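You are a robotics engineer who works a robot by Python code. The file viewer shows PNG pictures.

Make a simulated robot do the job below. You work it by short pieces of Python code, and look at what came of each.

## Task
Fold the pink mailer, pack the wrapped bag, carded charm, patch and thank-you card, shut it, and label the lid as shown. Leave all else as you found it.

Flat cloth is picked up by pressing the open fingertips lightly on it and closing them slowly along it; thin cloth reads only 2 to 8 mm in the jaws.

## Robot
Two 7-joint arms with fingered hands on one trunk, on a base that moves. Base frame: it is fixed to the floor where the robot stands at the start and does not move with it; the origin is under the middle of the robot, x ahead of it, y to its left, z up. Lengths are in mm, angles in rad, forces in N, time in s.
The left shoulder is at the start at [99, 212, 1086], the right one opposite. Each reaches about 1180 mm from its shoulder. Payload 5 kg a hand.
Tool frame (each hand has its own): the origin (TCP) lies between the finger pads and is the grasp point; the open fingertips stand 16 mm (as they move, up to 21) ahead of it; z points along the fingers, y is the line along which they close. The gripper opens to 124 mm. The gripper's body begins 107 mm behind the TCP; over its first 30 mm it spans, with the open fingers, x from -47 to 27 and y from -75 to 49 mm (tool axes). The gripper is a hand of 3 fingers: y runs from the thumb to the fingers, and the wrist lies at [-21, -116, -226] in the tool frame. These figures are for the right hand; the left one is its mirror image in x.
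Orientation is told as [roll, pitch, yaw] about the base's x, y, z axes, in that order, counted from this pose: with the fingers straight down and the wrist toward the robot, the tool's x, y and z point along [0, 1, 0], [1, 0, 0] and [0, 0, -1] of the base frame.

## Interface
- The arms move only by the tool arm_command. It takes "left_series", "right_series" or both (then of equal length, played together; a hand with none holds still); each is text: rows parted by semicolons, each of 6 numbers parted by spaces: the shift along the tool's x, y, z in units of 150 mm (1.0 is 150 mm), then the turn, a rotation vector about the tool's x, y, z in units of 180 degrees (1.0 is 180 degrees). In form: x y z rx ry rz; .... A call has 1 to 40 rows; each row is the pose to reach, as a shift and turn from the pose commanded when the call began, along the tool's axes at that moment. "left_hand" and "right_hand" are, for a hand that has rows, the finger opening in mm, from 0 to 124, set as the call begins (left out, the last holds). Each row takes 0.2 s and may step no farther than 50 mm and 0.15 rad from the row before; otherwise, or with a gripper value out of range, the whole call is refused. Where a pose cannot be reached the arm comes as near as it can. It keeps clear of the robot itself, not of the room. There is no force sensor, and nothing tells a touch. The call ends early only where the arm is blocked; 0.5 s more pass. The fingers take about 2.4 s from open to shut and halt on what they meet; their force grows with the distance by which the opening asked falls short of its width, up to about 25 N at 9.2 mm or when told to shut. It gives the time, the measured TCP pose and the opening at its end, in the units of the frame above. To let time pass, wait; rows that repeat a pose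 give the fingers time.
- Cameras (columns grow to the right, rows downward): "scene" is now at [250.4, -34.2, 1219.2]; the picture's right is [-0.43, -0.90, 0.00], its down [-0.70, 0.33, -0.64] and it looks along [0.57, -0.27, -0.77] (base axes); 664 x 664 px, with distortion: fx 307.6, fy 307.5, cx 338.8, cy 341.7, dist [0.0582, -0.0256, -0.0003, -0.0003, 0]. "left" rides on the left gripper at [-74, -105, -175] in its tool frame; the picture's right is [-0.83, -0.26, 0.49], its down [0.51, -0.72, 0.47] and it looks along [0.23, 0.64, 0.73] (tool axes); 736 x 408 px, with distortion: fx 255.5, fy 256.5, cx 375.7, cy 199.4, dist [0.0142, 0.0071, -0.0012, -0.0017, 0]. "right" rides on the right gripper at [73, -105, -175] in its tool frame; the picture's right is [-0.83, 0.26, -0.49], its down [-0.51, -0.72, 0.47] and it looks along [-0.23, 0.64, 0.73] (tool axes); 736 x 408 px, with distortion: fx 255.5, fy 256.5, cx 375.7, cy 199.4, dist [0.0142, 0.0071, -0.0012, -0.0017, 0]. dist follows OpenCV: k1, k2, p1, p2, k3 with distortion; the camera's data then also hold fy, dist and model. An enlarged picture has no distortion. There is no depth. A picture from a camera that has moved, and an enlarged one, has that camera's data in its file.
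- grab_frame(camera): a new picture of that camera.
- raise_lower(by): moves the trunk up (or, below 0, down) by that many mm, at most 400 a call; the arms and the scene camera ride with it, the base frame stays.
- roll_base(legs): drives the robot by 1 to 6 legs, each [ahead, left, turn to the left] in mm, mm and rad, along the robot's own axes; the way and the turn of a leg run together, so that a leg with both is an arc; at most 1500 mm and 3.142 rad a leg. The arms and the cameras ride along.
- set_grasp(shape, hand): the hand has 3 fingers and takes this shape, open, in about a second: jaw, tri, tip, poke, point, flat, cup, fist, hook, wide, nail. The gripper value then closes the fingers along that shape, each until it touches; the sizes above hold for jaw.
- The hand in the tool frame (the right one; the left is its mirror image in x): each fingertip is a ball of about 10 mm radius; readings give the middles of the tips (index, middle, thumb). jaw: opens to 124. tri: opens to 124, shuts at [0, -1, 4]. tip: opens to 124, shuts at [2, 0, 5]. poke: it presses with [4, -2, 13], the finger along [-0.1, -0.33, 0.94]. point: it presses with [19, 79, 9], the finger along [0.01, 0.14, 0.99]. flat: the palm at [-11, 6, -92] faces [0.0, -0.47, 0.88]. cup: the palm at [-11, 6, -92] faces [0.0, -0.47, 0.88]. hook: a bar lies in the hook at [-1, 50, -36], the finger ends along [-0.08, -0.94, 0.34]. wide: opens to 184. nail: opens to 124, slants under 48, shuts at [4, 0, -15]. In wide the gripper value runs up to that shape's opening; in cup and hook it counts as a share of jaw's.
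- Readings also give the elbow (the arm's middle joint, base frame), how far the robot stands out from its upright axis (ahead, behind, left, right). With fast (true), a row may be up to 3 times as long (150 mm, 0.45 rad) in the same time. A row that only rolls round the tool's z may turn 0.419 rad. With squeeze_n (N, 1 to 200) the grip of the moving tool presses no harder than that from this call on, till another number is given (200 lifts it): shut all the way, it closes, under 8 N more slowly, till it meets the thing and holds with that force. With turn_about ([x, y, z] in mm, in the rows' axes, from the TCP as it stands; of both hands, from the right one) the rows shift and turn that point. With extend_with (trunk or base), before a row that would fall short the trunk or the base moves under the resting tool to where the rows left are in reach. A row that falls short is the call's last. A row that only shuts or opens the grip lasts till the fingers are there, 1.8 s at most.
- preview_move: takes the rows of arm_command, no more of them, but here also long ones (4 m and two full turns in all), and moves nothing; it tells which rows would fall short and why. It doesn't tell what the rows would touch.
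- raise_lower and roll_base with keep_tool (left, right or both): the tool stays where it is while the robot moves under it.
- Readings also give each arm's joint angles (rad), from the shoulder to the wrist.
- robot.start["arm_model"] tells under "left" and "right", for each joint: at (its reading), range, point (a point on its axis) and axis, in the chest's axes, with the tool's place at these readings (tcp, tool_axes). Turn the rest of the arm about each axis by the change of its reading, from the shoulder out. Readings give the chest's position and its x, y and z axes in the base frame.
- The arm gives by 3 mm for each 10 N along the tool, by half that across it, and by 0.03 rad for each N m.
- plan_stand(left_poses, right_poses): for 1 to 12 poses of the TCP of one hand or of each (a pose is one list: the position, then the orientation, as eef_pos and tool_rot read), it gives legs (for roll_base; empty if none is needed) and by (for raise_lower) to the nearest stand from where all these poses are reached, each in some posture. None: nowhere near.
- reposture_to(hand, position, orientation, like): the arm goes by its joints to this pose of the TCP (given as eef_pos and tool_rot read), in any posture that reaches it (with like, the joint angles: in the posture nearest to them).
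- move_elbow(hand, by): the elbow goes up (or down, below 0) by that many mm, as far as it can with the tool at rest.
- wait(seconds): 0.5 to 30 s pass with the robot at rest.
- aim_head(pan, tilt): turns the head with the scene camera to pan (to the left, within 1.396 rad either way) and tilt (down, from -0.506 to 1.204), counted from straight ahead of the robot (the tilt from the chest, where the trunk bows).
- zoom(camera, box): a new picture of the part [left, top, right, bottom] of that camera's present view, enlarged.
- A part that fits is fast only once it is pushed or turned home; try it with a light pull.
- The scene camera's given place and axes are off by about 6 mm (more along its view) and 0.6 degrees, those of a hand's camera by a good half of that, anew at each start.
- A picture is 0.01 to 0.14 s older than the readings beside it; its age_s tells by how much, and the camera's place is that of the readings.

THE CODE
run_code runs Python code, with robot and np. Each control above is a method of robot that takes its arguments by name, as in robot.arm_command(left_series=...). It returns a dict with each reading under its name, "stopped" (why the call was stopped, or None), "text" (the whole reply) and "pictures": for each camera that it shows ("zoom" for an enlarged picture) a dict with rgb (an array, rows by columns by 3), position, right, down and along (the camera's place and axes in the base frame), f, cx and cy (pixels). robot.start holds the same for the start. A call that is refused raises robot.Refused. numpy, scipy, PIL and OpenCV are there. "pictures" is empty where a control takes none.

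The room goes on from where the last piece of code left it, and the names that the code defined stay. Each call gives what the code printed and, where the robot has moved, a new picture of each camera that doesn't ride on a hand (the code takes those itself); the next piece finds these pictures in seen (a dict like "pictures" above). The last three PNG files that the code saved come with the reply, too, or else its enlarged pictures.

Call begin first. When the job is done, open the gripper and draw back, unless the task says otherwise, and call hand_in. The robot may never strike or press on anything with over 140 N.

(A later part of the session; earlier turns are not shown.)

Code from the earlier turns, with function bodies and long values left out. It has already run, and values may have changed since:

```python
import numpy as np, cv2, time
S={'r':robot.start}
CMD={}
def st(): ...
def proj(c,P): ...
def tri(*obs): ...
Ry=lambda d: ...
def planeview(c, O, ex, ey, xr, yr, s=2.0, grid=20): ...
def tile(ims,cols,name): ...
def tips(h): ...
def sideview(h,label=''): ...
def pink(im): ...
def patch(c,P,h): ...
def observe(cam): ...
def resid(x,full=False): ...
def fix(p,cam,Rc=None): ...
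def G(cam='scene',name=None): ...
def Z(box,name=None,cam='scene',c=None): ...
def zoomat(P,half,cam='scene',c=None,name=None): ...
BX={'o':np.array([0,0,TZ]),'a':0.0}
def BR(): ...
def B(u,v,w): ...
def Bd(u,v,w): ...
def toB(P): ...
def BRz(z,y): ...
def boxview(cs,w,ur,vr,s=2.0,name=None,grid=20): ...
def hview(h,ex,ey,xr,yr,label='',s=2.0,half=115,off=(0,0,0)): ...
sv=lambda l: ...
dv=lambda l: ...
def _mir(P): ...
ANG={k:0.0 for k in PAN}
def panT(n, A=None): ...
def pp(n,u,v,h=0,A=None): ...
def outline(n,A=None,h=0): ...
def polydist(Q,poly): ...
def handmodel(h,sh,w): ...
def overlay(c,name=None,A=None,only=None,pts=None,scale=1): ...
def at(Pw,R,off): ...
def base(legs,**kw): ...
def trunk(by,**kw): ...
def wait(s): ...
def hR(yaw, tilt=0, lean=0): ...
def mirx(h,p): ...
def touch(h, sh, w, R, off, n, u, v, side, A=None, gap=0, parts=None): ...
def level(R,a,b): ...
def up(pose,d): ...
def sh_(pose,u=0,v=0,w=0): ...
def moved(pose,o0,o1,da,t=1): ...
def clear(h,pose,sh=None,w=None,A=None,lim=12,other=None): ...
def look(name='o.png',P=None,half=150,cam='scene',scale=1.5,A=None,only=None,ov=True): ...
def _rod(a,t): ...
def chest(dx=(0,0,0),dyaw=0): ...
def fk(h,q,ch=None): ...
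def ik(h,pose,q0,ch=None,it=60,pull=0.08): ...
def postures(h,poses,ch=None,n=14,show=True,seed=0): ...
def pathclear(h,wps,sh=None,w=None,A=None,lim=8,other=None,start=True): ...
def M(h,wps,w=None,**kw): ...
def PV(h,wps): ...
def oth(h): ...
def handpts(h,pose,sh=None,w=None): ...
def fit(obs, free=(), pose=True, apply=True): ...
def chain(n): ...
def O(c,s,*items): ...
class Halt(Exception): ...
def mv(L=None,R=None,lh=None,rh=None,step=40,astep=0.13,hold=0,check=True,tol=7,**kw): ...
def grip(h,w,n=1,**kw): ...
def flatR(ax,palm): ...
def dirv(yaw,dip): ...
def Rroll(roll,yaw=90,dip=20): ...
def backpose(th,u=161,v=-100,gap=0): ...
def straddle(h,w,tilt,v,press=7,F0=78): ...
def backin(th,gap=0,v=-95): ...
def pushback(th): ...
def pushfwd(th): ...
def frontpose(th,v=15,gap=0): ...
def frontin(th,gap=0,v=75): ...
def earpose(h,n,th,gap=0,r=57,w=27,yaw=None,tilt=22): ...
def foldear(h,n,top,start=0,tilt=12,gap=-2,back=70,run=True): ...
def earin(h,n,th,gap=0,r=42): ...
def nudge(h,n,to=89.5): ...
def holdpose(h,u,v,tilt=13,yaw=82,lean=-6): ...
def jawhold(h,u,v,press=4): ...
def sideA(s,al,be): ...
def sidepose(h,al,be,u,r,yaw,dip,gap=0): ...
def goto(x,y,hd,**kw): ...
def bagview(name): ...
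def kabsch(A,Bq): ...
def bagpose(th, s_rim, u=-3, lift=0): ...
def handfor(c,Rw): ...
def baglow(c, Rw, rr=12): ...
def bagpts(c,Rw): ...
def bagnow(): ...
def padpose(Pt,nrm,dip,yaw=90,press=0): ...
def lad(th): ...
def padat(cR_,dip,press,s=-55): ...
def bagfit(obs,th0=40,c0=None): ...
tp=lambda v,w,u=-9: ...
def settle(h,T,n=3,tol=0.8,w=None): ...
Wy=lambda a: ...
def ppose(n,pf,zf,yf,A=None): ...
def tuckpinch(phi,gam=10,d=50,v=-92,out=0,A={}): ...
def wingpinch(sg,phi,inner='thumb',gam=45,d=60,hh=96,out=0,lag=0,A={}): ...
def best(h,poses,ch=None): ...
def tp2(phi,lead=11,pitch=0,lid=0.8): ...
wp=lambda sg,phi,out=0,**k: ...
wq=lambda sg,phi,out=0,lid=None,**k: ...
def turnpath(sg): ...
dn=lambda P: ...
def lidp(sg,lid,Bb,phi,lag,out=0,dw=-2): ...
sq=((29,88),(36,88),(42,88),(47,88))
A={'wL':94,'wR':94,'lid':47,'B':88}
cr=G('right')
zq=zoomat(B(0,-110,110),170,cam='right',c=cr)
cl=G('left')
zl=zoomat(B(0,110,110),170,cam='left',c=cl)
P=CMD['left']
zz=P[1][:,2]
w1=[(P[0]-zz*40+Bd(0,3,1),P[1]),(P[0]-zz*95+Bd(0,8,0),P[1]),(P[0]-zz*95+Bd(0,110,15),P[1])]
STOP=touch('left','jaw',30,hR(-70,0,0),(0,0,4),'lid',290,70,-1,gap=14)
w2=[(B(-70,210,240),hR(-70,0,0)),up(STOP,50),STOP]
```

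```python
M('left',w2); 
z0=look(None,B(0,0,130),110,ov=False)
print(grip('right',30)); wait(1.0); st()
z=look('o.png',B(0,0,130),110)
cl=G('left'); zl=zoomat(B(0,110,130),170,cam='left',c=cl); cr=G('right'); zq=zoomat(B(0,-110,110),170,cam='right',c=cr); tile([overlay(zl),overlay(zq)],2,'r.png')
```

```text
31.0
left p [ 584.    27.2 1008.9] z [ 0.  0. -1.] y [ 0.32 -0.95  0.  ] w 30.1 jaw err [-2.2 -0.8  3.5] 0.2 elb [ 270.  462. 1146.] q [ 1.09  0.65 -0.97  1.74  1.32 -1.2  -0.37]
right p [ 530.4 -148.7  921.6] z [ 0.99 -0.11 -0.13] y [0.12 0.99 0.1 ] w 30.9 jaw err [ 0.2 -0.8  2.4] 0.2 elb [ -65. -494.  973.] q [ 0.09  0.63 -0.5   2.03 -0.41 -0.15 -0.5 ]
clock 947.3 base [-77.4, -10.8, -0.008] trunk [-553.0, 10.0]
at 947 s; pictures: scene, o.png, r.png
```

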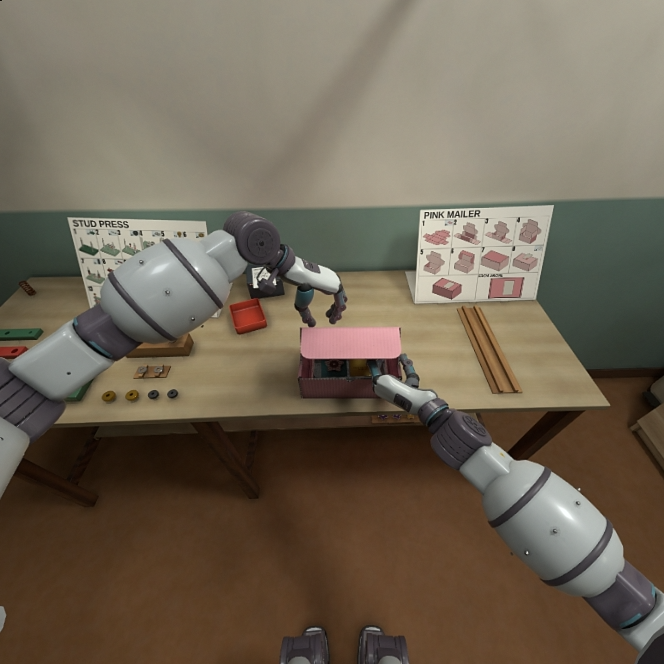

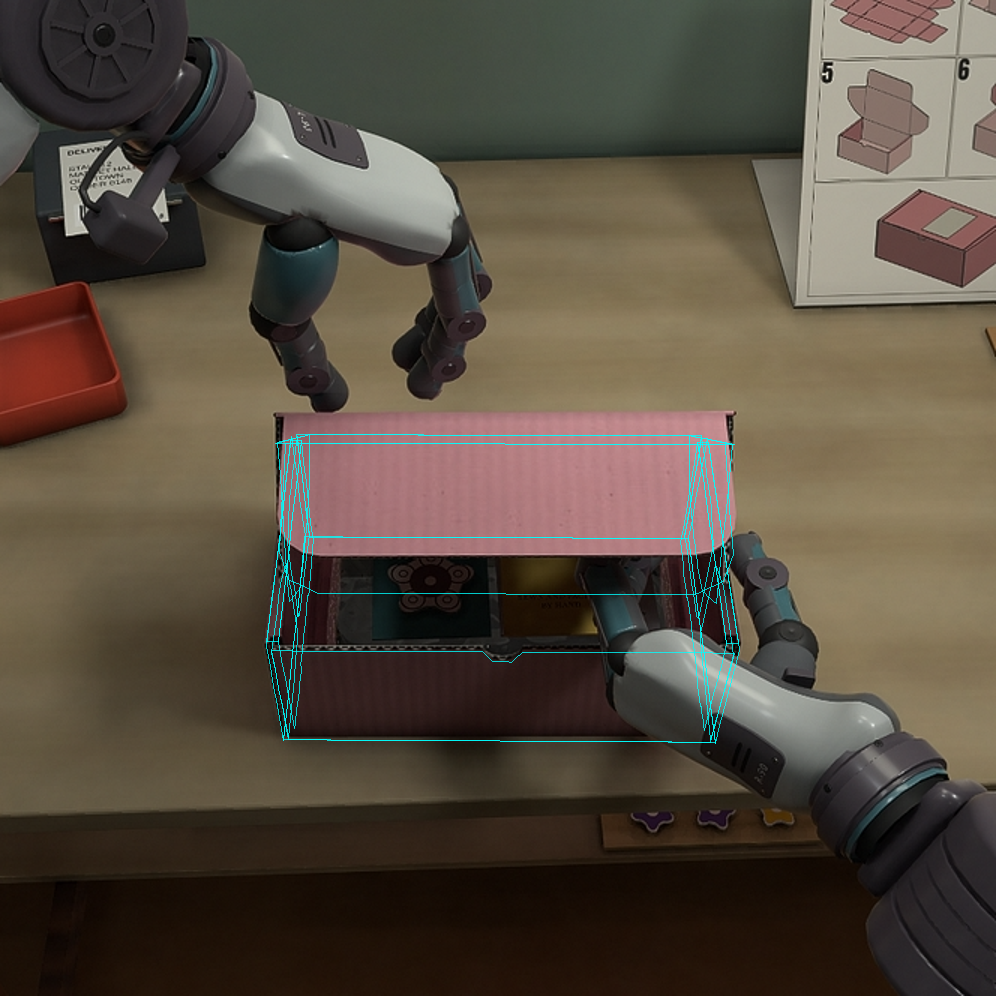

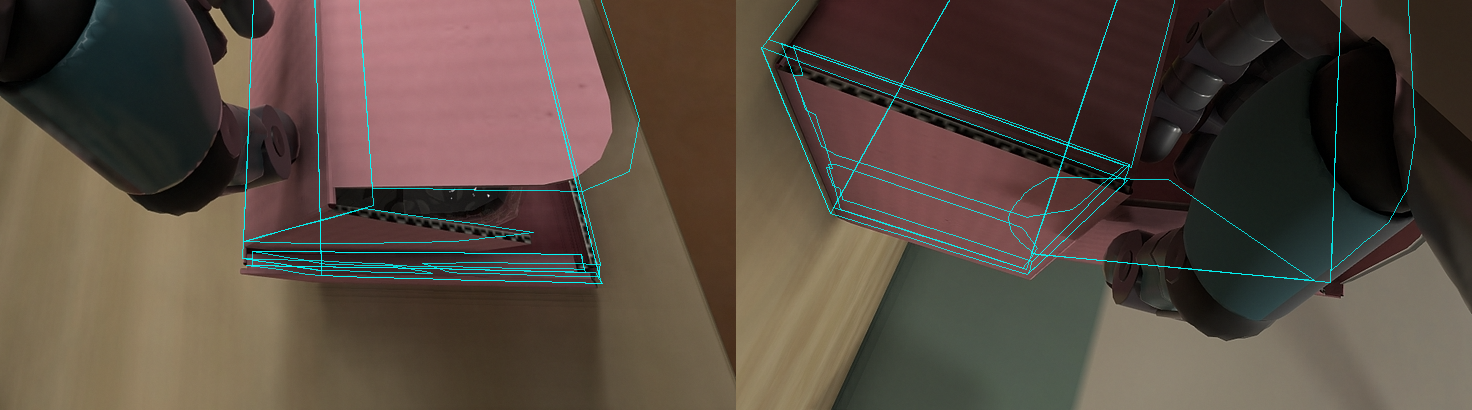

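```python
ANG['lid']=40
P=CMD['right']; zz=P[1][:,2]
w1=[(P[0]-zz*40+Bd(0,-3,1),P[1]),(P[0]-zz*95+Bd(0,-8,0),P[1]),(P[0]-zz*95+Bd(0,-110,15),P[1]),(B(-110,-230,230),hR(50,20,0))]
print(pathclear('right',w1,'jaw',30,lim=12),PV('right',w1))
M('right',w1[:2],step=20); M('right',w1[2:])
z=look('o.png',B(0,0,130),90)
cl=G('left'); zl=zoomat(B(0,110,130),170,cam='left',c=cl); cr=G('right'); zq=zoomat(B(0,-100,130),150,cam='right',c=cr); tile([overlay(zl),overlay(zq)],1,'r.png')
```

```text
{'F': (11.7, 'index', '1/36'), 'wR': (5.3, 'thumb', '1/36'), 'oR': (8.4, 'thumb', '1/36'), 'sR': (8.4, 'thumb', '1/36'), 'iR': (10.8, 'thumb', '1/36')} every row is in reach
at 952 s; pictures: scene, o.png, r.png
```

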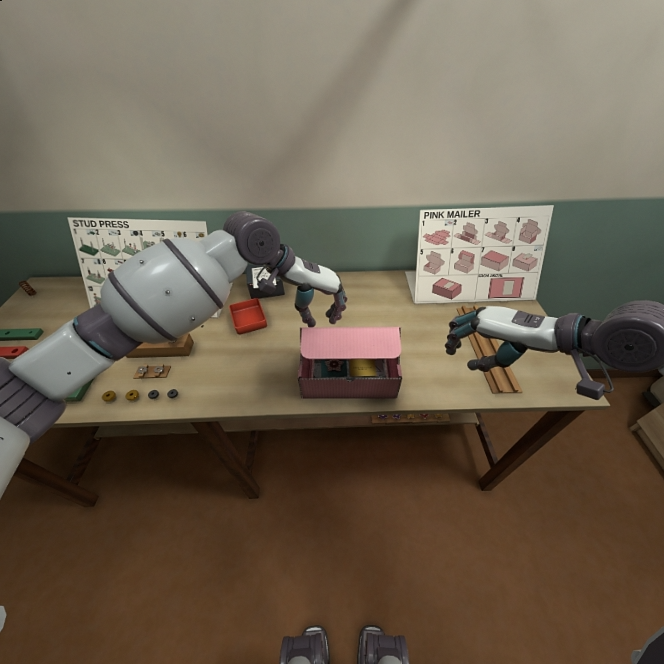

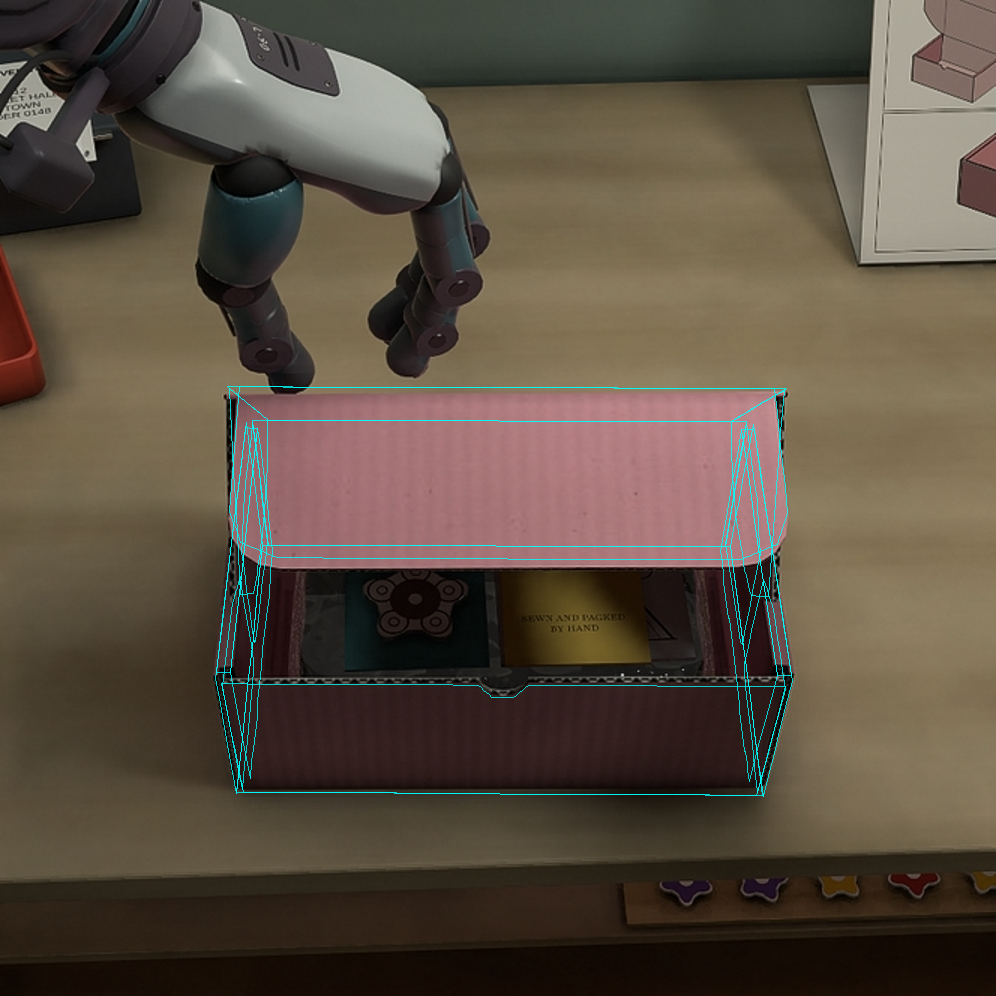

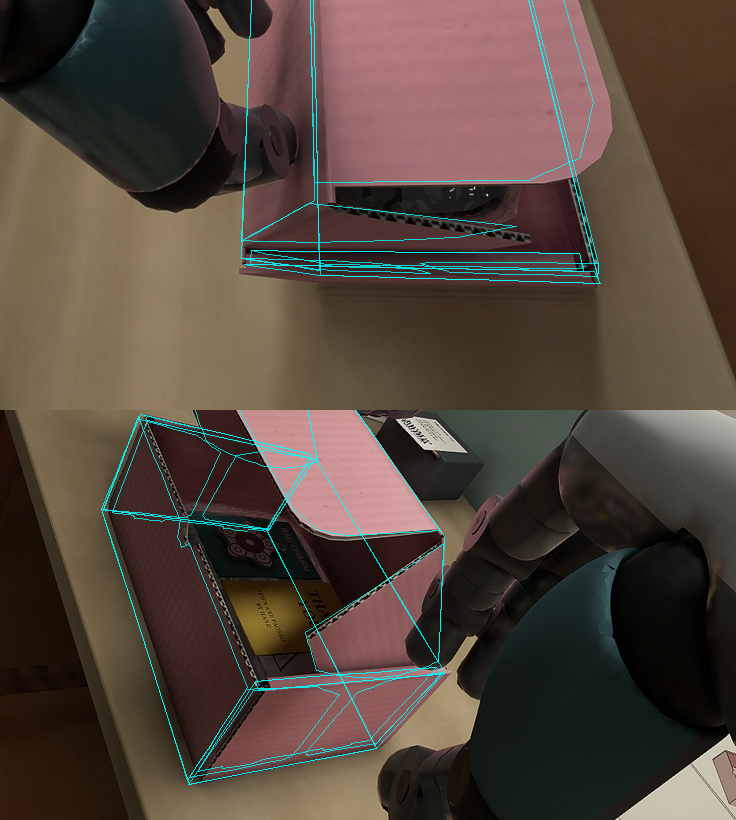

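```python
Rl=hR(-80,0,0)
lp=lambda l,gap=1.5,h=115,v=45: touch('left','jaw',None,Rl,(0,0,4),'lid',174.5+h,v,-1,A={'lid':l},gap=gap)
M('left',[lp(41,4)]+[lp(l) for l in (46,52,58,64,70)],step=8)
z1=look(None,B(0,0,110),90,ov=False); overlay(z1,'z.png',A={'lid':70},scale=1.5)
cr=G('right'); zq1=zoomat(B(-30,-100,110),130,cam='right',c=cr)
M('left',[lp(l) for l in (62,54,46,38,31)],step=8); wait(0.5)
z=look('o.png',B(0,0,130),90,A={'lid':45})
cr=G('right'); zq=zoomat(B(0,-100,130),150,cam='right',c=cr); tile([overlay(zq1,A={'lid':70}),overlay(zq,A={'lid':45})],1,'r.png')
```

```text
at 959 s; pictures: scene, z.png, o.png, r.png
```

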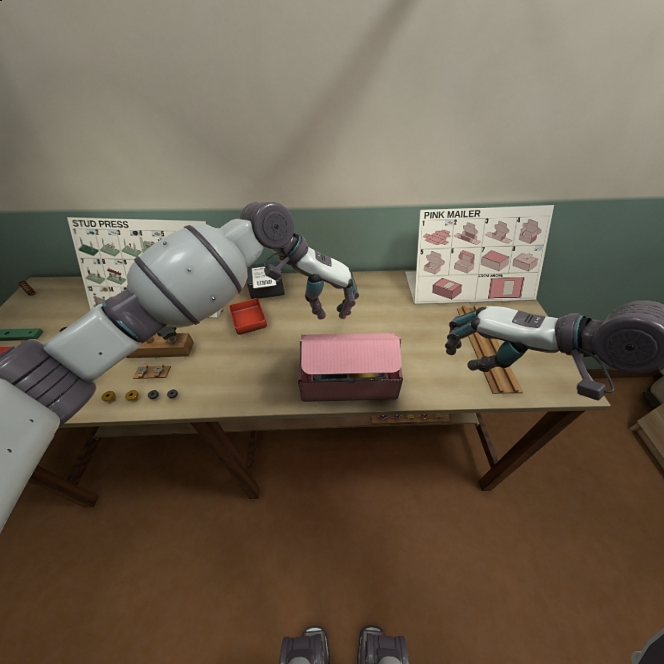

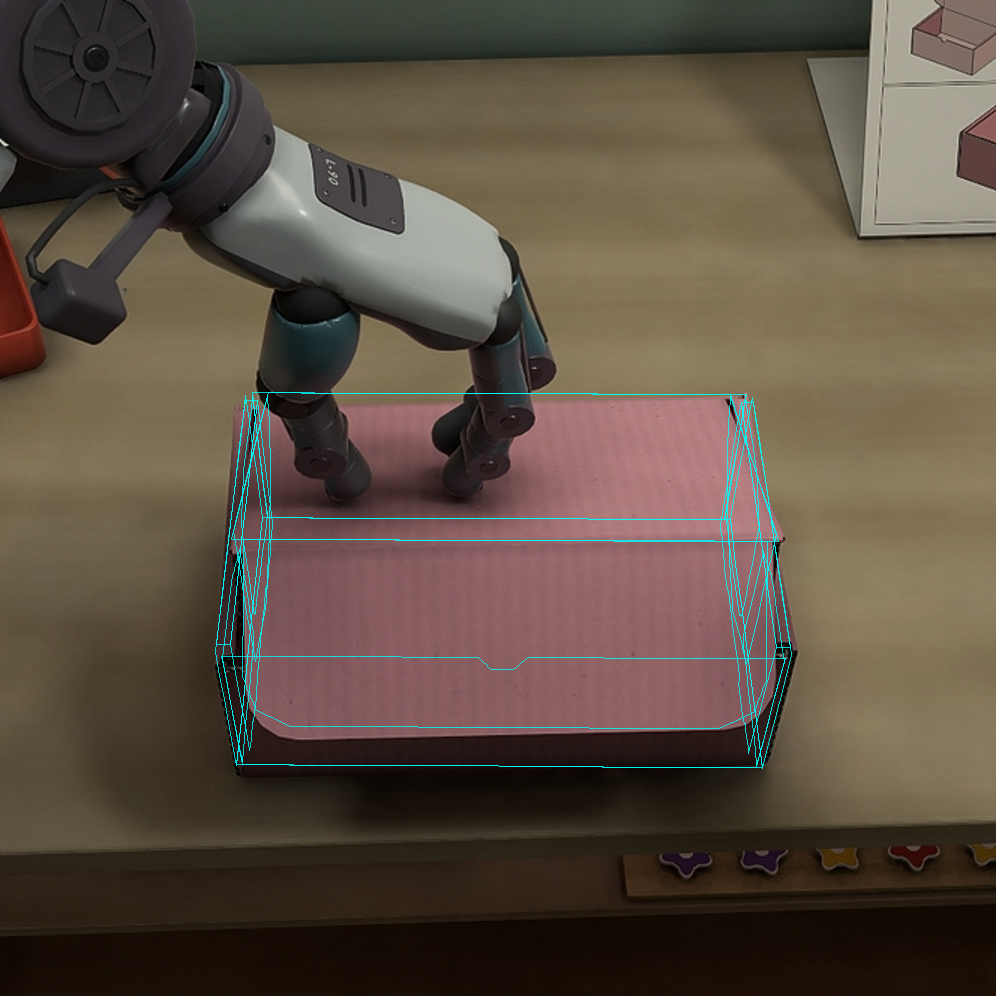

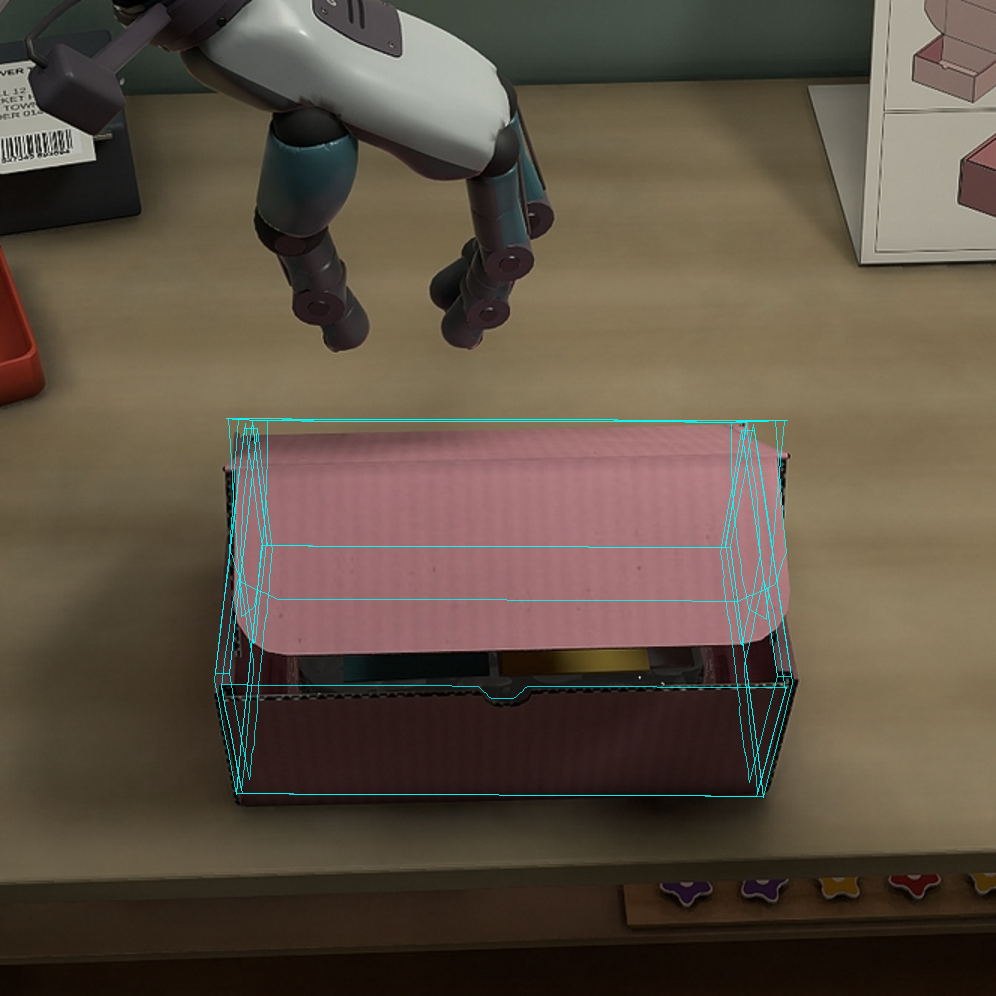

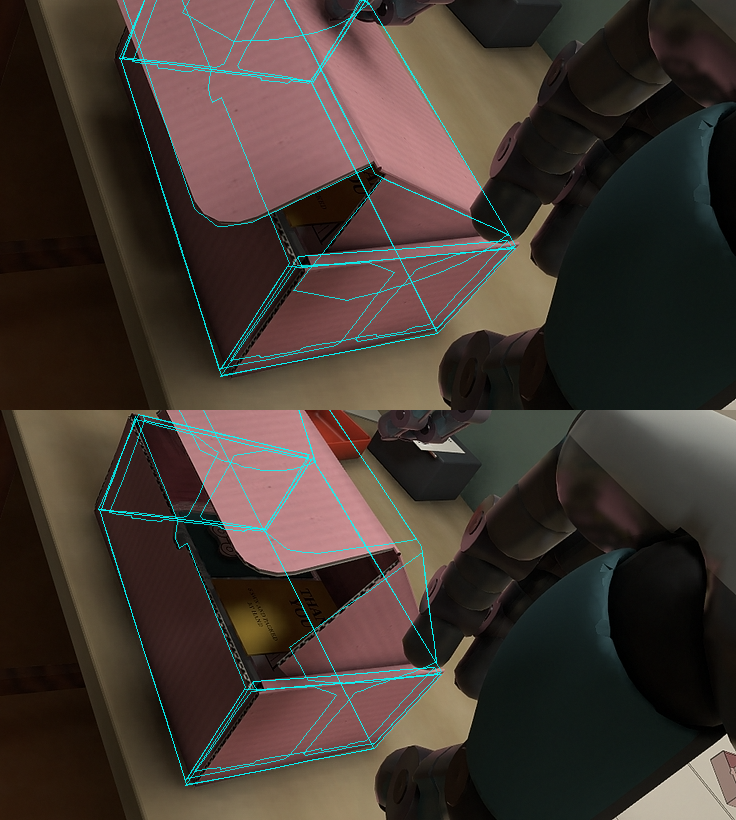

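```python
ANG['lid']=52
fit(O(z,1.5,('lid',325.5,117.5,224,468),('lid',325.5,-117.5,789,456),('tuck',406,0,510,650),('F',-165,0,510,704),('F',-175,125.5,224,698),('F',-175,-125.5,790,682),('floor',-78,128.5,241,803),('floor',-78,-128.5,765,794))+O(zq,1,('lid',325.5,-117.5,397,142),('F',-175,-125.5,250,276),('floor',-78,-128.5,187,371),('floor',78,-128.5,373,337),('B',174.5,-125.5,441,259)),['lid','tuck','F','B'])
overlay(z,'o.png',scale=1.5)
from scipy.optimize import brentq
WJ=86
def thumbtip(w):
    P,r,N=handmodel('right','jaw',w); return P[[i for i,n in enumerate(N) if n=='thumb'][-1]]
def tuckpush(lid,phi,d=50,gap=0,fgap=6,v=0,A={}):
    A={**A,'lid':lid,'tuck':phi}; Pt=pp('tuck',325.5+d,v,-12.0-gap,A)
    Rp,t=panT('lid',A)
    def f(tl):
        P,r,N=handpts('right',at(Pt,hR(0,tl),thumbtip(WJ)),'jaw',WJ); k=np.array([n in('index','middle') for n in N])
        Q=(toB(P[k])-t)@Rp; return (-Q[:,2]-r[k]-1.4).min()-fgap
    tl=brentq(f,-60,50); return at(Pt,hR(0,tl),thumbtip(WJ)),tl
def tiprad(A):
    T=toB(pp('tuck',406,0,-1.4,A)); return T[[0,2]].round(1)
print('F top inner',toB(pp('F',-175,50,1.4)).round(1))
for l,p in ((52,64),(50,75),(50,88),(52,97),(55,103),(60,104),(64,103),(68,101),(71,100)):
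    P,tl=tuckpush(l,p); A={'lid':l,'tuck':p}
    print(l,p,round(tl),toB(P[0]).round(),tiprad(A),clear('right',P,'jaw',WJ,A=A,lim=8))
```

```text
o [558.3 -40.4 798.5] a 0.13 {'lid': np.float64(49.1), 'tuck': np.float64(66.6), 'F': np.float64(89.2), 'B': np.float64(89.0)} res [1.3 0.6 0.9 2.  1.4 1.4 1.8 0.7 2.7 1.9 3.  2.  2. ]
F top inner [-78.   50.   98.4]
52 64 -6 [-33.  -0. 181.] [-111.2  160.2] {'lid': (6.0, 'index'), 'tuck': (-0.4, 'thumb')}
50 75 -4 [-28.  -0. 179.] [-101.8  153.1] {'lid': (6.0, 'index'), 'tuck': (-0.4, 'thumb')}
50 88 -1 [-22.   0. 171.] [-90.2 139. ] {'lid': (6.0, 'index'), 'tuck': (-0.4, 'thumb')}
52 97 2 [-20.  -0. 162.] [-81.5 125.4] {'lid': (6.0, 'index'), 'tuck': (-0.4, 'thumb')}
55 103 5 [-19.   0. 154.] [-75.2 113.1] {'lid': (6.0, 'index'), 'tuck': (-0.4, 'thumb')}
60 104 10 [-22.  -0. 144.] [-74.6  99.1] {'lid': (6.0, 'index'), 'tuck': (-0.4, 'thumb')}
64 103 14 [-26.  -0. 138.] [-75.7  88.7] {'lid': (6.0, 'index'), 'tuck': (-0.4, 'thumb')}
68 101 18 [-30.  -0. 131.] [-77.4  78.4] {'F': (4.1, 'thumb'), 'lid': (6.0, 'index'), 'tuck': (-0.4, 'thumb')}
71 100 21 [-33.   0. 125.] [-77.6  70.5] {'F': (-0.4, 'thumb'), 'lid': (6.0, 'index'), 'tuck': (-0.4, 'thumb')}
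at 959 s; pictures: o.png
```

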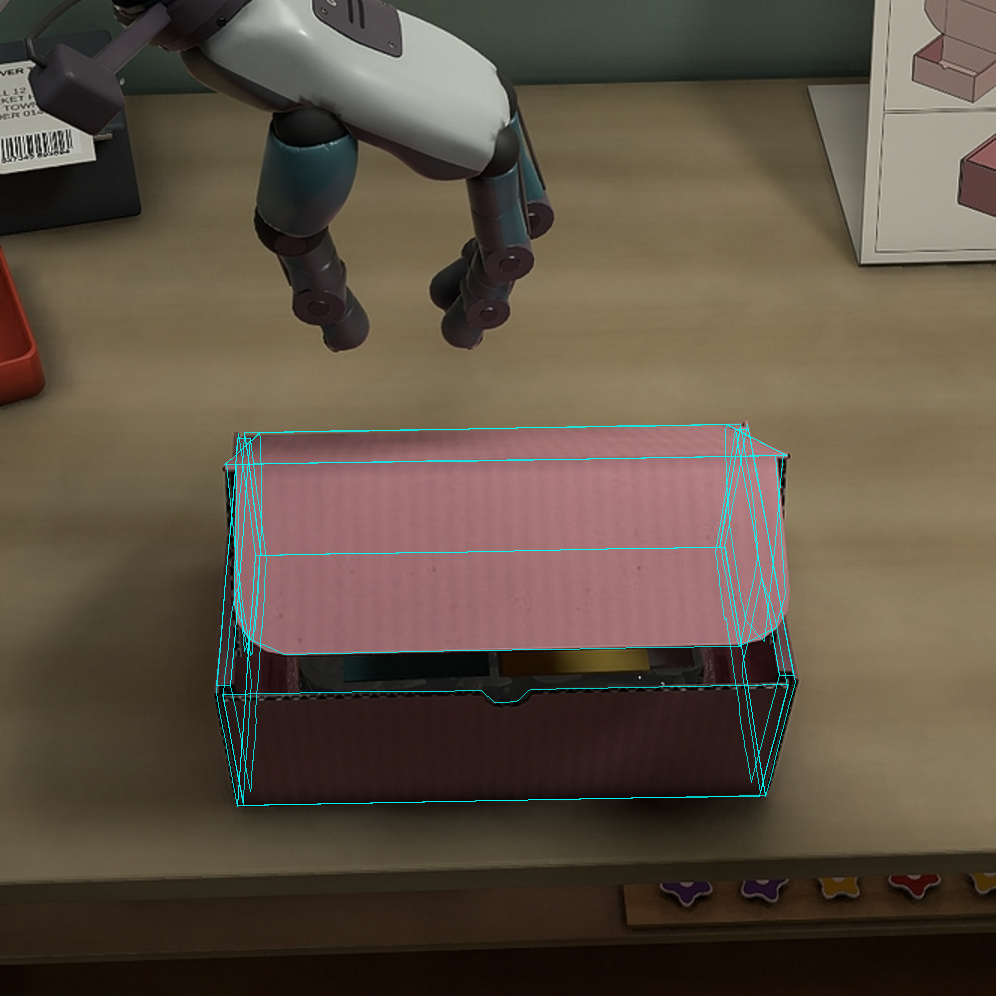

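```python
Rb=hR(-86,0,0)
BLK=touch('left','jaw',100,Rb,(0,0,4),'B',78+52,35,-1,gap=0.5)
print(toB(BLK[0]).round(1),clear('left',BLK,'jaw',100,lim=10))
P_,r_,N_=handpts('left',BLK,'jaw',100); print([(k,(toB(P_[[i for i,n in enumerate(N_) if n==k][-1]])).round(1)) for k in ('index','middle','thumb')])
for l,p in ((49,66),(50,88),(60,104),(68,101)):
    P,tl=tuckpush(l,p); print(clear('right',P,'jaw',WJ,A={'lid':l,'tuck':p},lim=0,other=('left',BLK,'jaw',100)))
wL=[sh_(BLK,12,0,130),sh_(BLK,12,0,0)]
print(pathclear('left',wL,'jaw',100,lim=10),PV('left',wL))
M('left',wL,100); grip('left',100); M('left',[sh_(BLK,1,0,0)],step=4)
P0,tl=tuckpush(49,66.6,gap=10,fgap=12)
wR=[sh_(P0,-30,-60,70),up(P0,30),P0]
print(pathclear('right',wR,'jaw',WJ,lim=10,other=oth('left')),PV('right',wR+[tuckpush(l,p)[0] for l,p in ((50,88),(60,104),(68,101))]))
M('right',wR,WJ); st(); print(S['r']['right_fingertips'],thumbtip(WJ))
z=look('o.png',B(0,0,130),90)
cr=G('right'); zq=zoomat(B(-60,30,130),130,cam='right',c=cr); cl=G('left'); zl=zoomat(B(-20,60,130),150,cam='left',c=cl); tile([overlay(zq),overlay(zl)],1,'r.png')
```

```text
[99.5 35.  57. ] {'B': (0.5, 'thumb'), 'lid': (0.6, 'thumb')}
[('index', array([ 94.9, -25.6,  51.9])), ('middle', array([119.5, -24.6,  51.9])), ('thumb', array([95.2, 96.7, 53.7]))]
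{'tuck': (-0.4, 'thumb')}
{'tuck': (-0.4, 'thumb')}
{'tuck': (-0.4, 'thumb')}
{'tuck': (-0.4, 'thumb')}
{} every row is in reach
{'tuck': (9.8, 'thumb', '25/25')} every row is in reach
left p [660.   -3.2 856.5] z [ 0.  0. -1.] y [ 0.07 -1.   -0.  ] w 98.2 jaw err [1.3 2.  1. ] 0.2 elb [ 302.  359. 1106.] q [ 1.06  0.41 -1.02  1.23  1.43 -1.16 -0.96]
right p [524.1 -42.5 997.3] z [-0.11 -0.   -0.99] y [ 0.99  0.   -0.11] w 85.8 jaw err [-1.9 -2.   3.3] 0.2 elb [ 251. -433. 1074.] q [ 0.94  0.5  -0.95  2.04  0.5  -1.74  1.03]
clock 965.6 base [-77.5, -10.9, -0.008] trunk [-553.0, 10.0]
[[8.1, 53.7, 3.8], [-15.5, 52.8, 4.8], [0.0, -53.2, 3.2]] [  0.    -54.827   3.519]
at 966 s; pictures: scene, o.png, r.png
```

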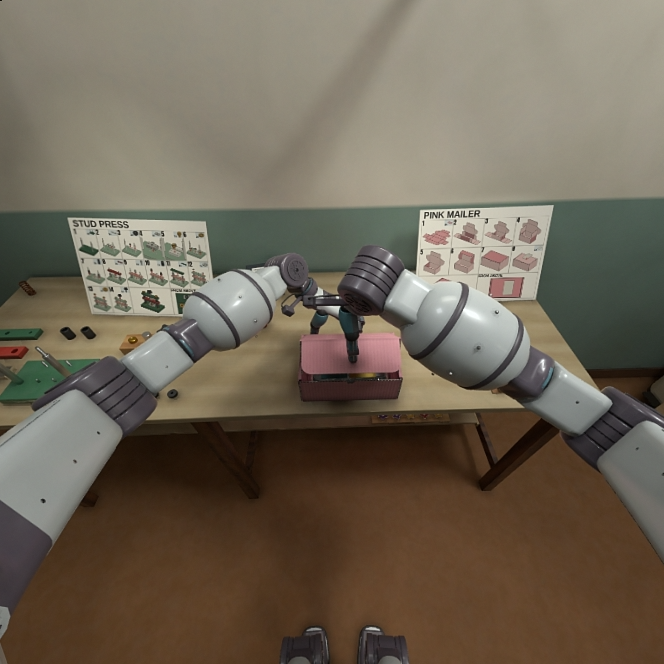

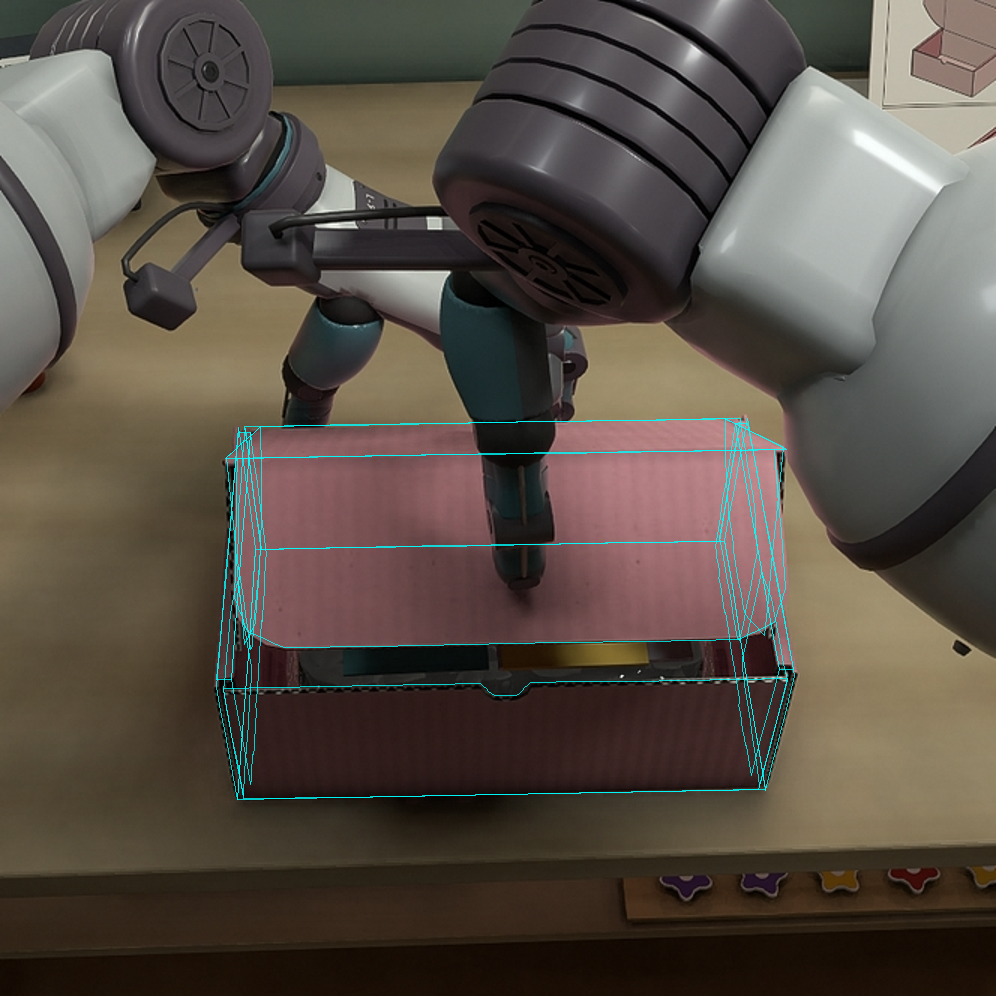

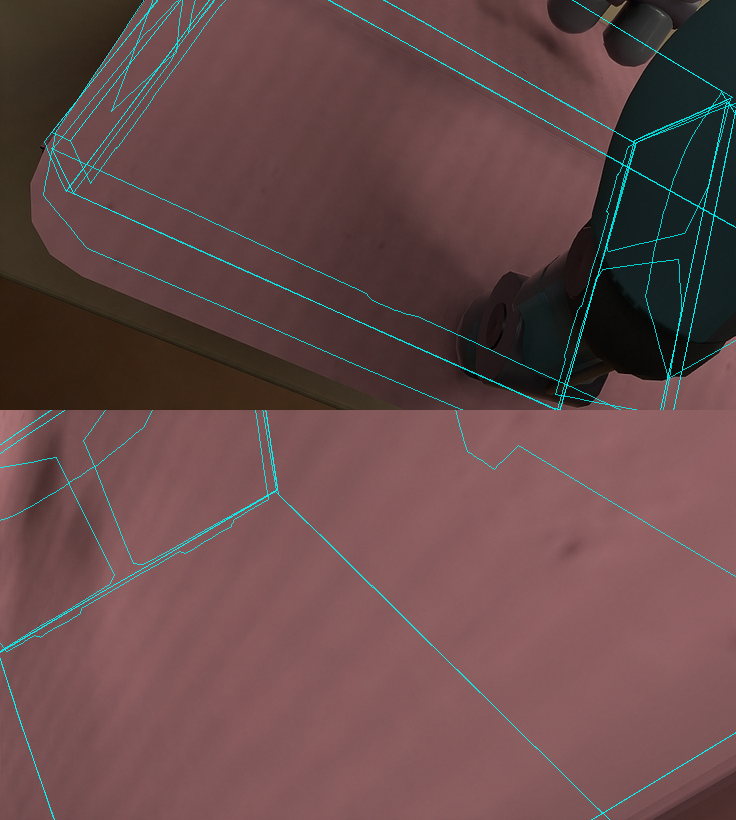

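```python
ANG['lid']=51; ANG['tuck']=64
cmp_=lambda P: sh_(P,2,1,-2.5)
sq=((51,64),(50.5,70),(50,77),(50,84),(50.5,92))
M('right',[cmp_(tuckpush(l,p,fgap=7)[0]) for l,p in sq],step=6); st(); print(toB(tips('right')).round(1))
A={'lid':50.5,'tuck':92}
z=look('o.png',B(-20,0,120),80,A=A)
cr=G('right'); zq=zoomat(B(-60,60,130),130,cam='right',c=cr); overlay(zq,'r.png',A=A,only=['lid','tuck','F','sL'])
```

```text
left p [660.   -3.1 856.5] z [ 0.  0. -1.] y [ 0.07 -1.    0.  ] w 98.2 jaw err [1.3 2.1 1. ] 0.2 elb [ 303.  356. 1102.] q [ 1.06  0.41 -1.02  1.22  1.43 -1.16 -0.96]
right p [536.4 -40.3 968.2] z [ 0.01 -0.   -1.  ] y [1.   0.   0.01] w 86.6 jaw err [-3.  -0.8  3.8] 0.1 elb [ 231. -440. 1063.] q [ 0.89  0.52 -0.99  2.04  0.34 -1.62  1.05]
clock 967.6 base [-77.4, -10.8, -0.008] trunk [-553.0, 10.0]
[[ 31.8   8.3 166.4]
 [ 31.  -15.3 165.4]
 [-76.9   0.1 165.3]]
at 968 s; pictures: scene, o.png, r.png
```

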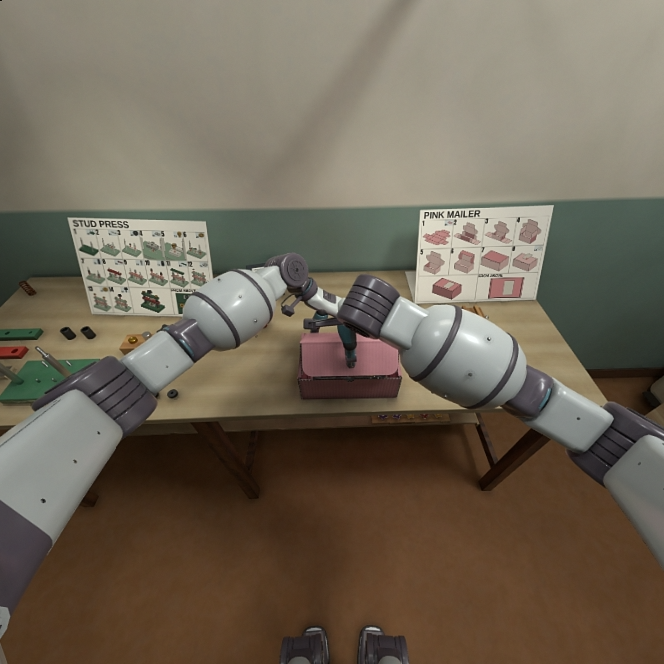

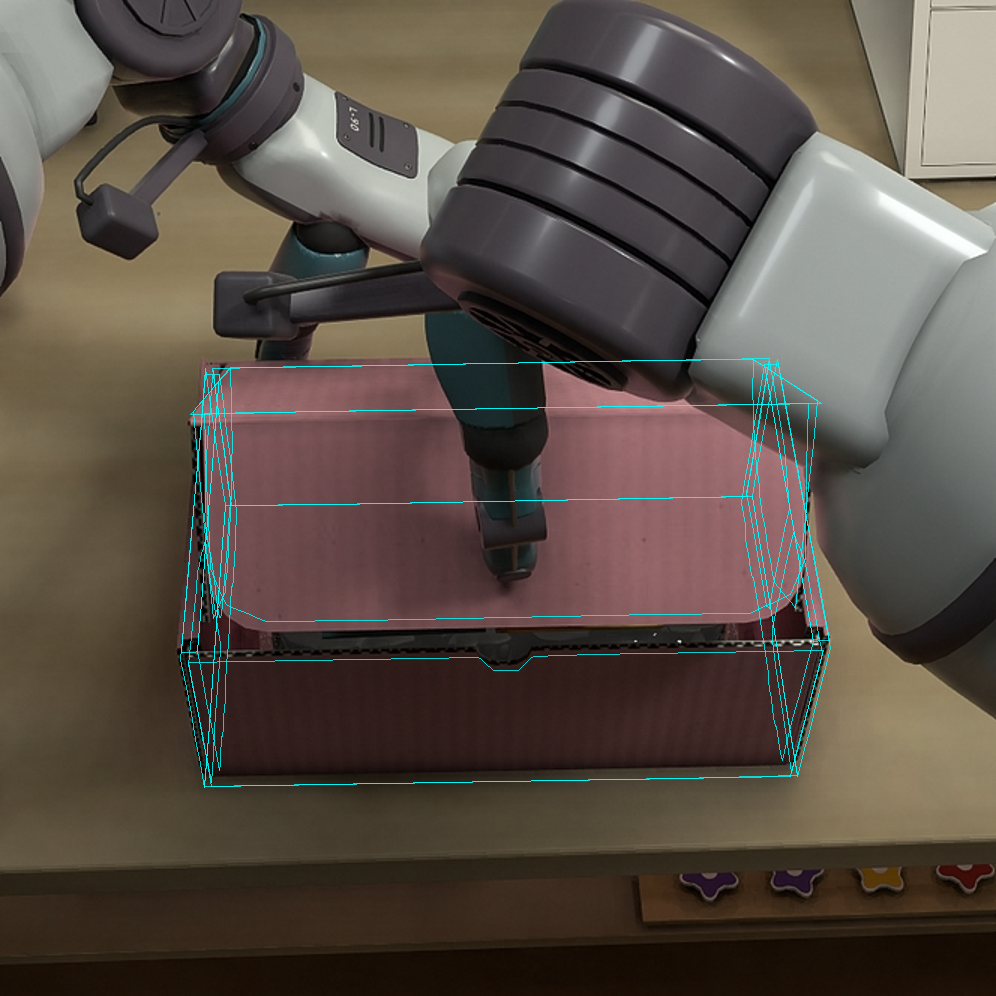

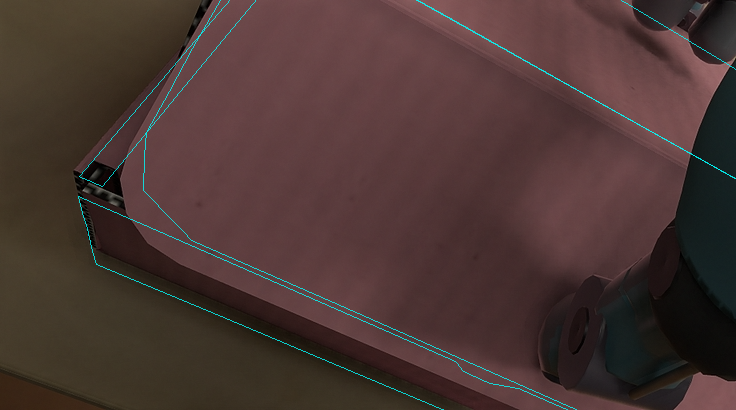

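```python
ANG['lid']=54; ANG['tuck']=83
fit(O(z,1.5,('lid',325.5,117.5,190,421),('tuck',406,0,505,629),('F',-165,0,505,664),('F',-175,125.5,185,654),('F',-175,-125.5,823,642),('floor',-78,128.5,208,776),('floor',-78,-128.5,794,765),('B',174.5,125.5,205,364))+O(zq,1,('tuck',406,92,180,264),('F',-175,125.5,76,188),('floor',-78,128.5,96,247)),['lid','tuck','F','B'])
overlay(z,'o.png',scale=1.5); overlay(zq,'r.png',only=['lid','tuck','F','sL'])
Rp,t=panT('tuck'); print('thumb in tuck frame',((toB(tips('right')[2])-t)@Rp).round(1)-[325.5,0,0]); Rp,t=panT('lid'); print(((toB(tips('right')[:2])-t)@Rp).round(1))
print(tiprad({}),toB(pp('F',-175,50,1.4)).round(1))
```

```text
o [563.4 -39.  798.5] a 0.55 {'lid': np.float64(51.6), 'tuck': np.float64(85.0), 'F': np.float64(88.1), 'B': np.float64(89.9)} res [0.6 1.1 0.6 1.6 1.2 1.9 1.1 2.  1.5 1.4 0.6]
thumb in tuck frame [ 48.3  -0.7 -12.3]
[[257.4   6.7 -21.6]
 [257.7 -16.9 -20.1]]
[-96.4 134.5] [-79.8  50.   98.4]
at 968 s; pictures: o.png, r.png
```

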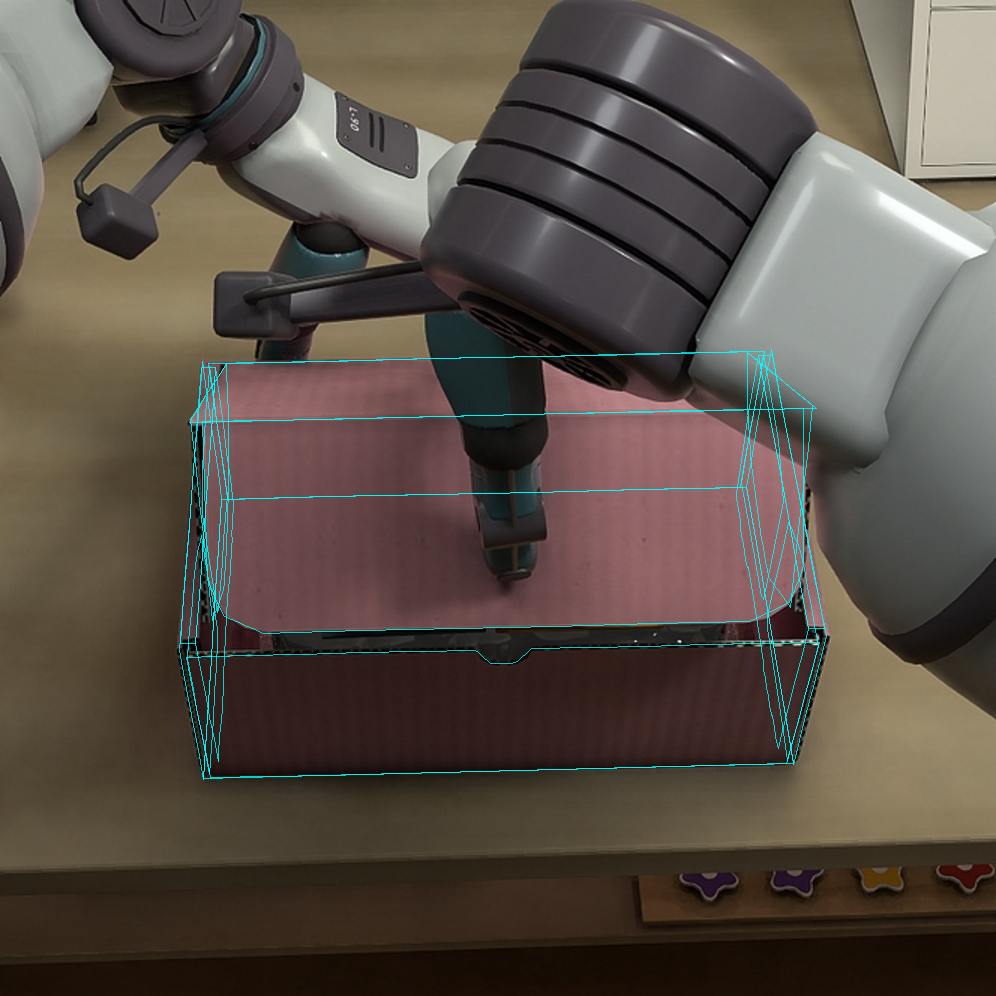

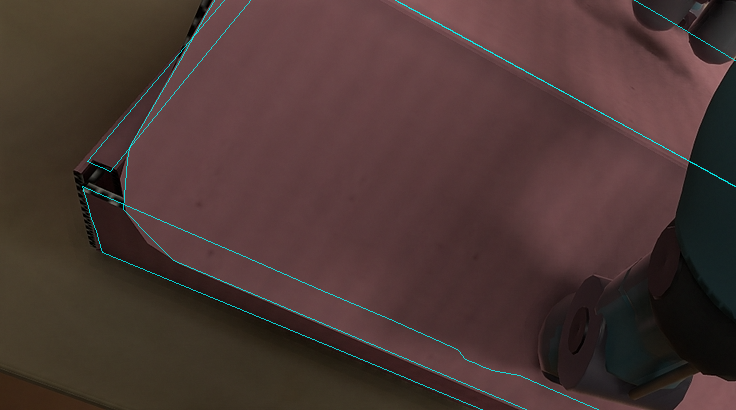

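```python
cmp_=lambda P: sh_(P,3,1,-3.5)
sq=((51.6,88),(52,94),(53,100),(55.5,106))
for l,p in sq: print(tiprad({'lid':l,'tuck':p}))
M('right',[cmp_(tuckpush(l,p,d=48,fgap=7)[0]) for l,p in sq],step=5); st(); print(toB(tips('right')).round(1))
A={'lid':55.5,'tuck':106}
z=look('o.png',B(-20,0,120),80,A=A)
cr=G('right'); zq=zoomat(B(-60,70,110),110,cam='right',c=cr); overlay(zq,'r.png',A=A,only=['lid','tuck','F','sL'])
```

```text
[-93.3 131.7]
[-86.9 125.3]
[-80.1 118.1]
[-73.1 107.9]
left p [660.2  -3.3 856.7] z [-0. -0. -1.] y [ 0.07 -1.   -0.  ] w 94.5 jaw err [1.5 1.9 1.2] 0.2 elb [ 306.  356. 1109.] q [ 1.07  0.41 -1.01  1.22  1.44 -1.16 -0.96]
right p [546.1 -39.3 949.7] z [ 0.09  0.   -1.  ] y [1.   0.01 0.09] w 86.7 jaw err [-1.8 -1.1  3.5] 0.4 elb [ 220. -448. 1054.] q [ 0.86  0.54 -1.03  2.03  0.24 -1.53  1.08]
clock 969.3 base [-77.4, -10.9, -0.008] trunk [-553.0, 10.0]
[[ 36.5   8.  152.5]
 [ 35.7 -15.6 151.4]
 [-70.1   0.  142.2]]
at 969 s; pictures: scene, o.png, r.png
```

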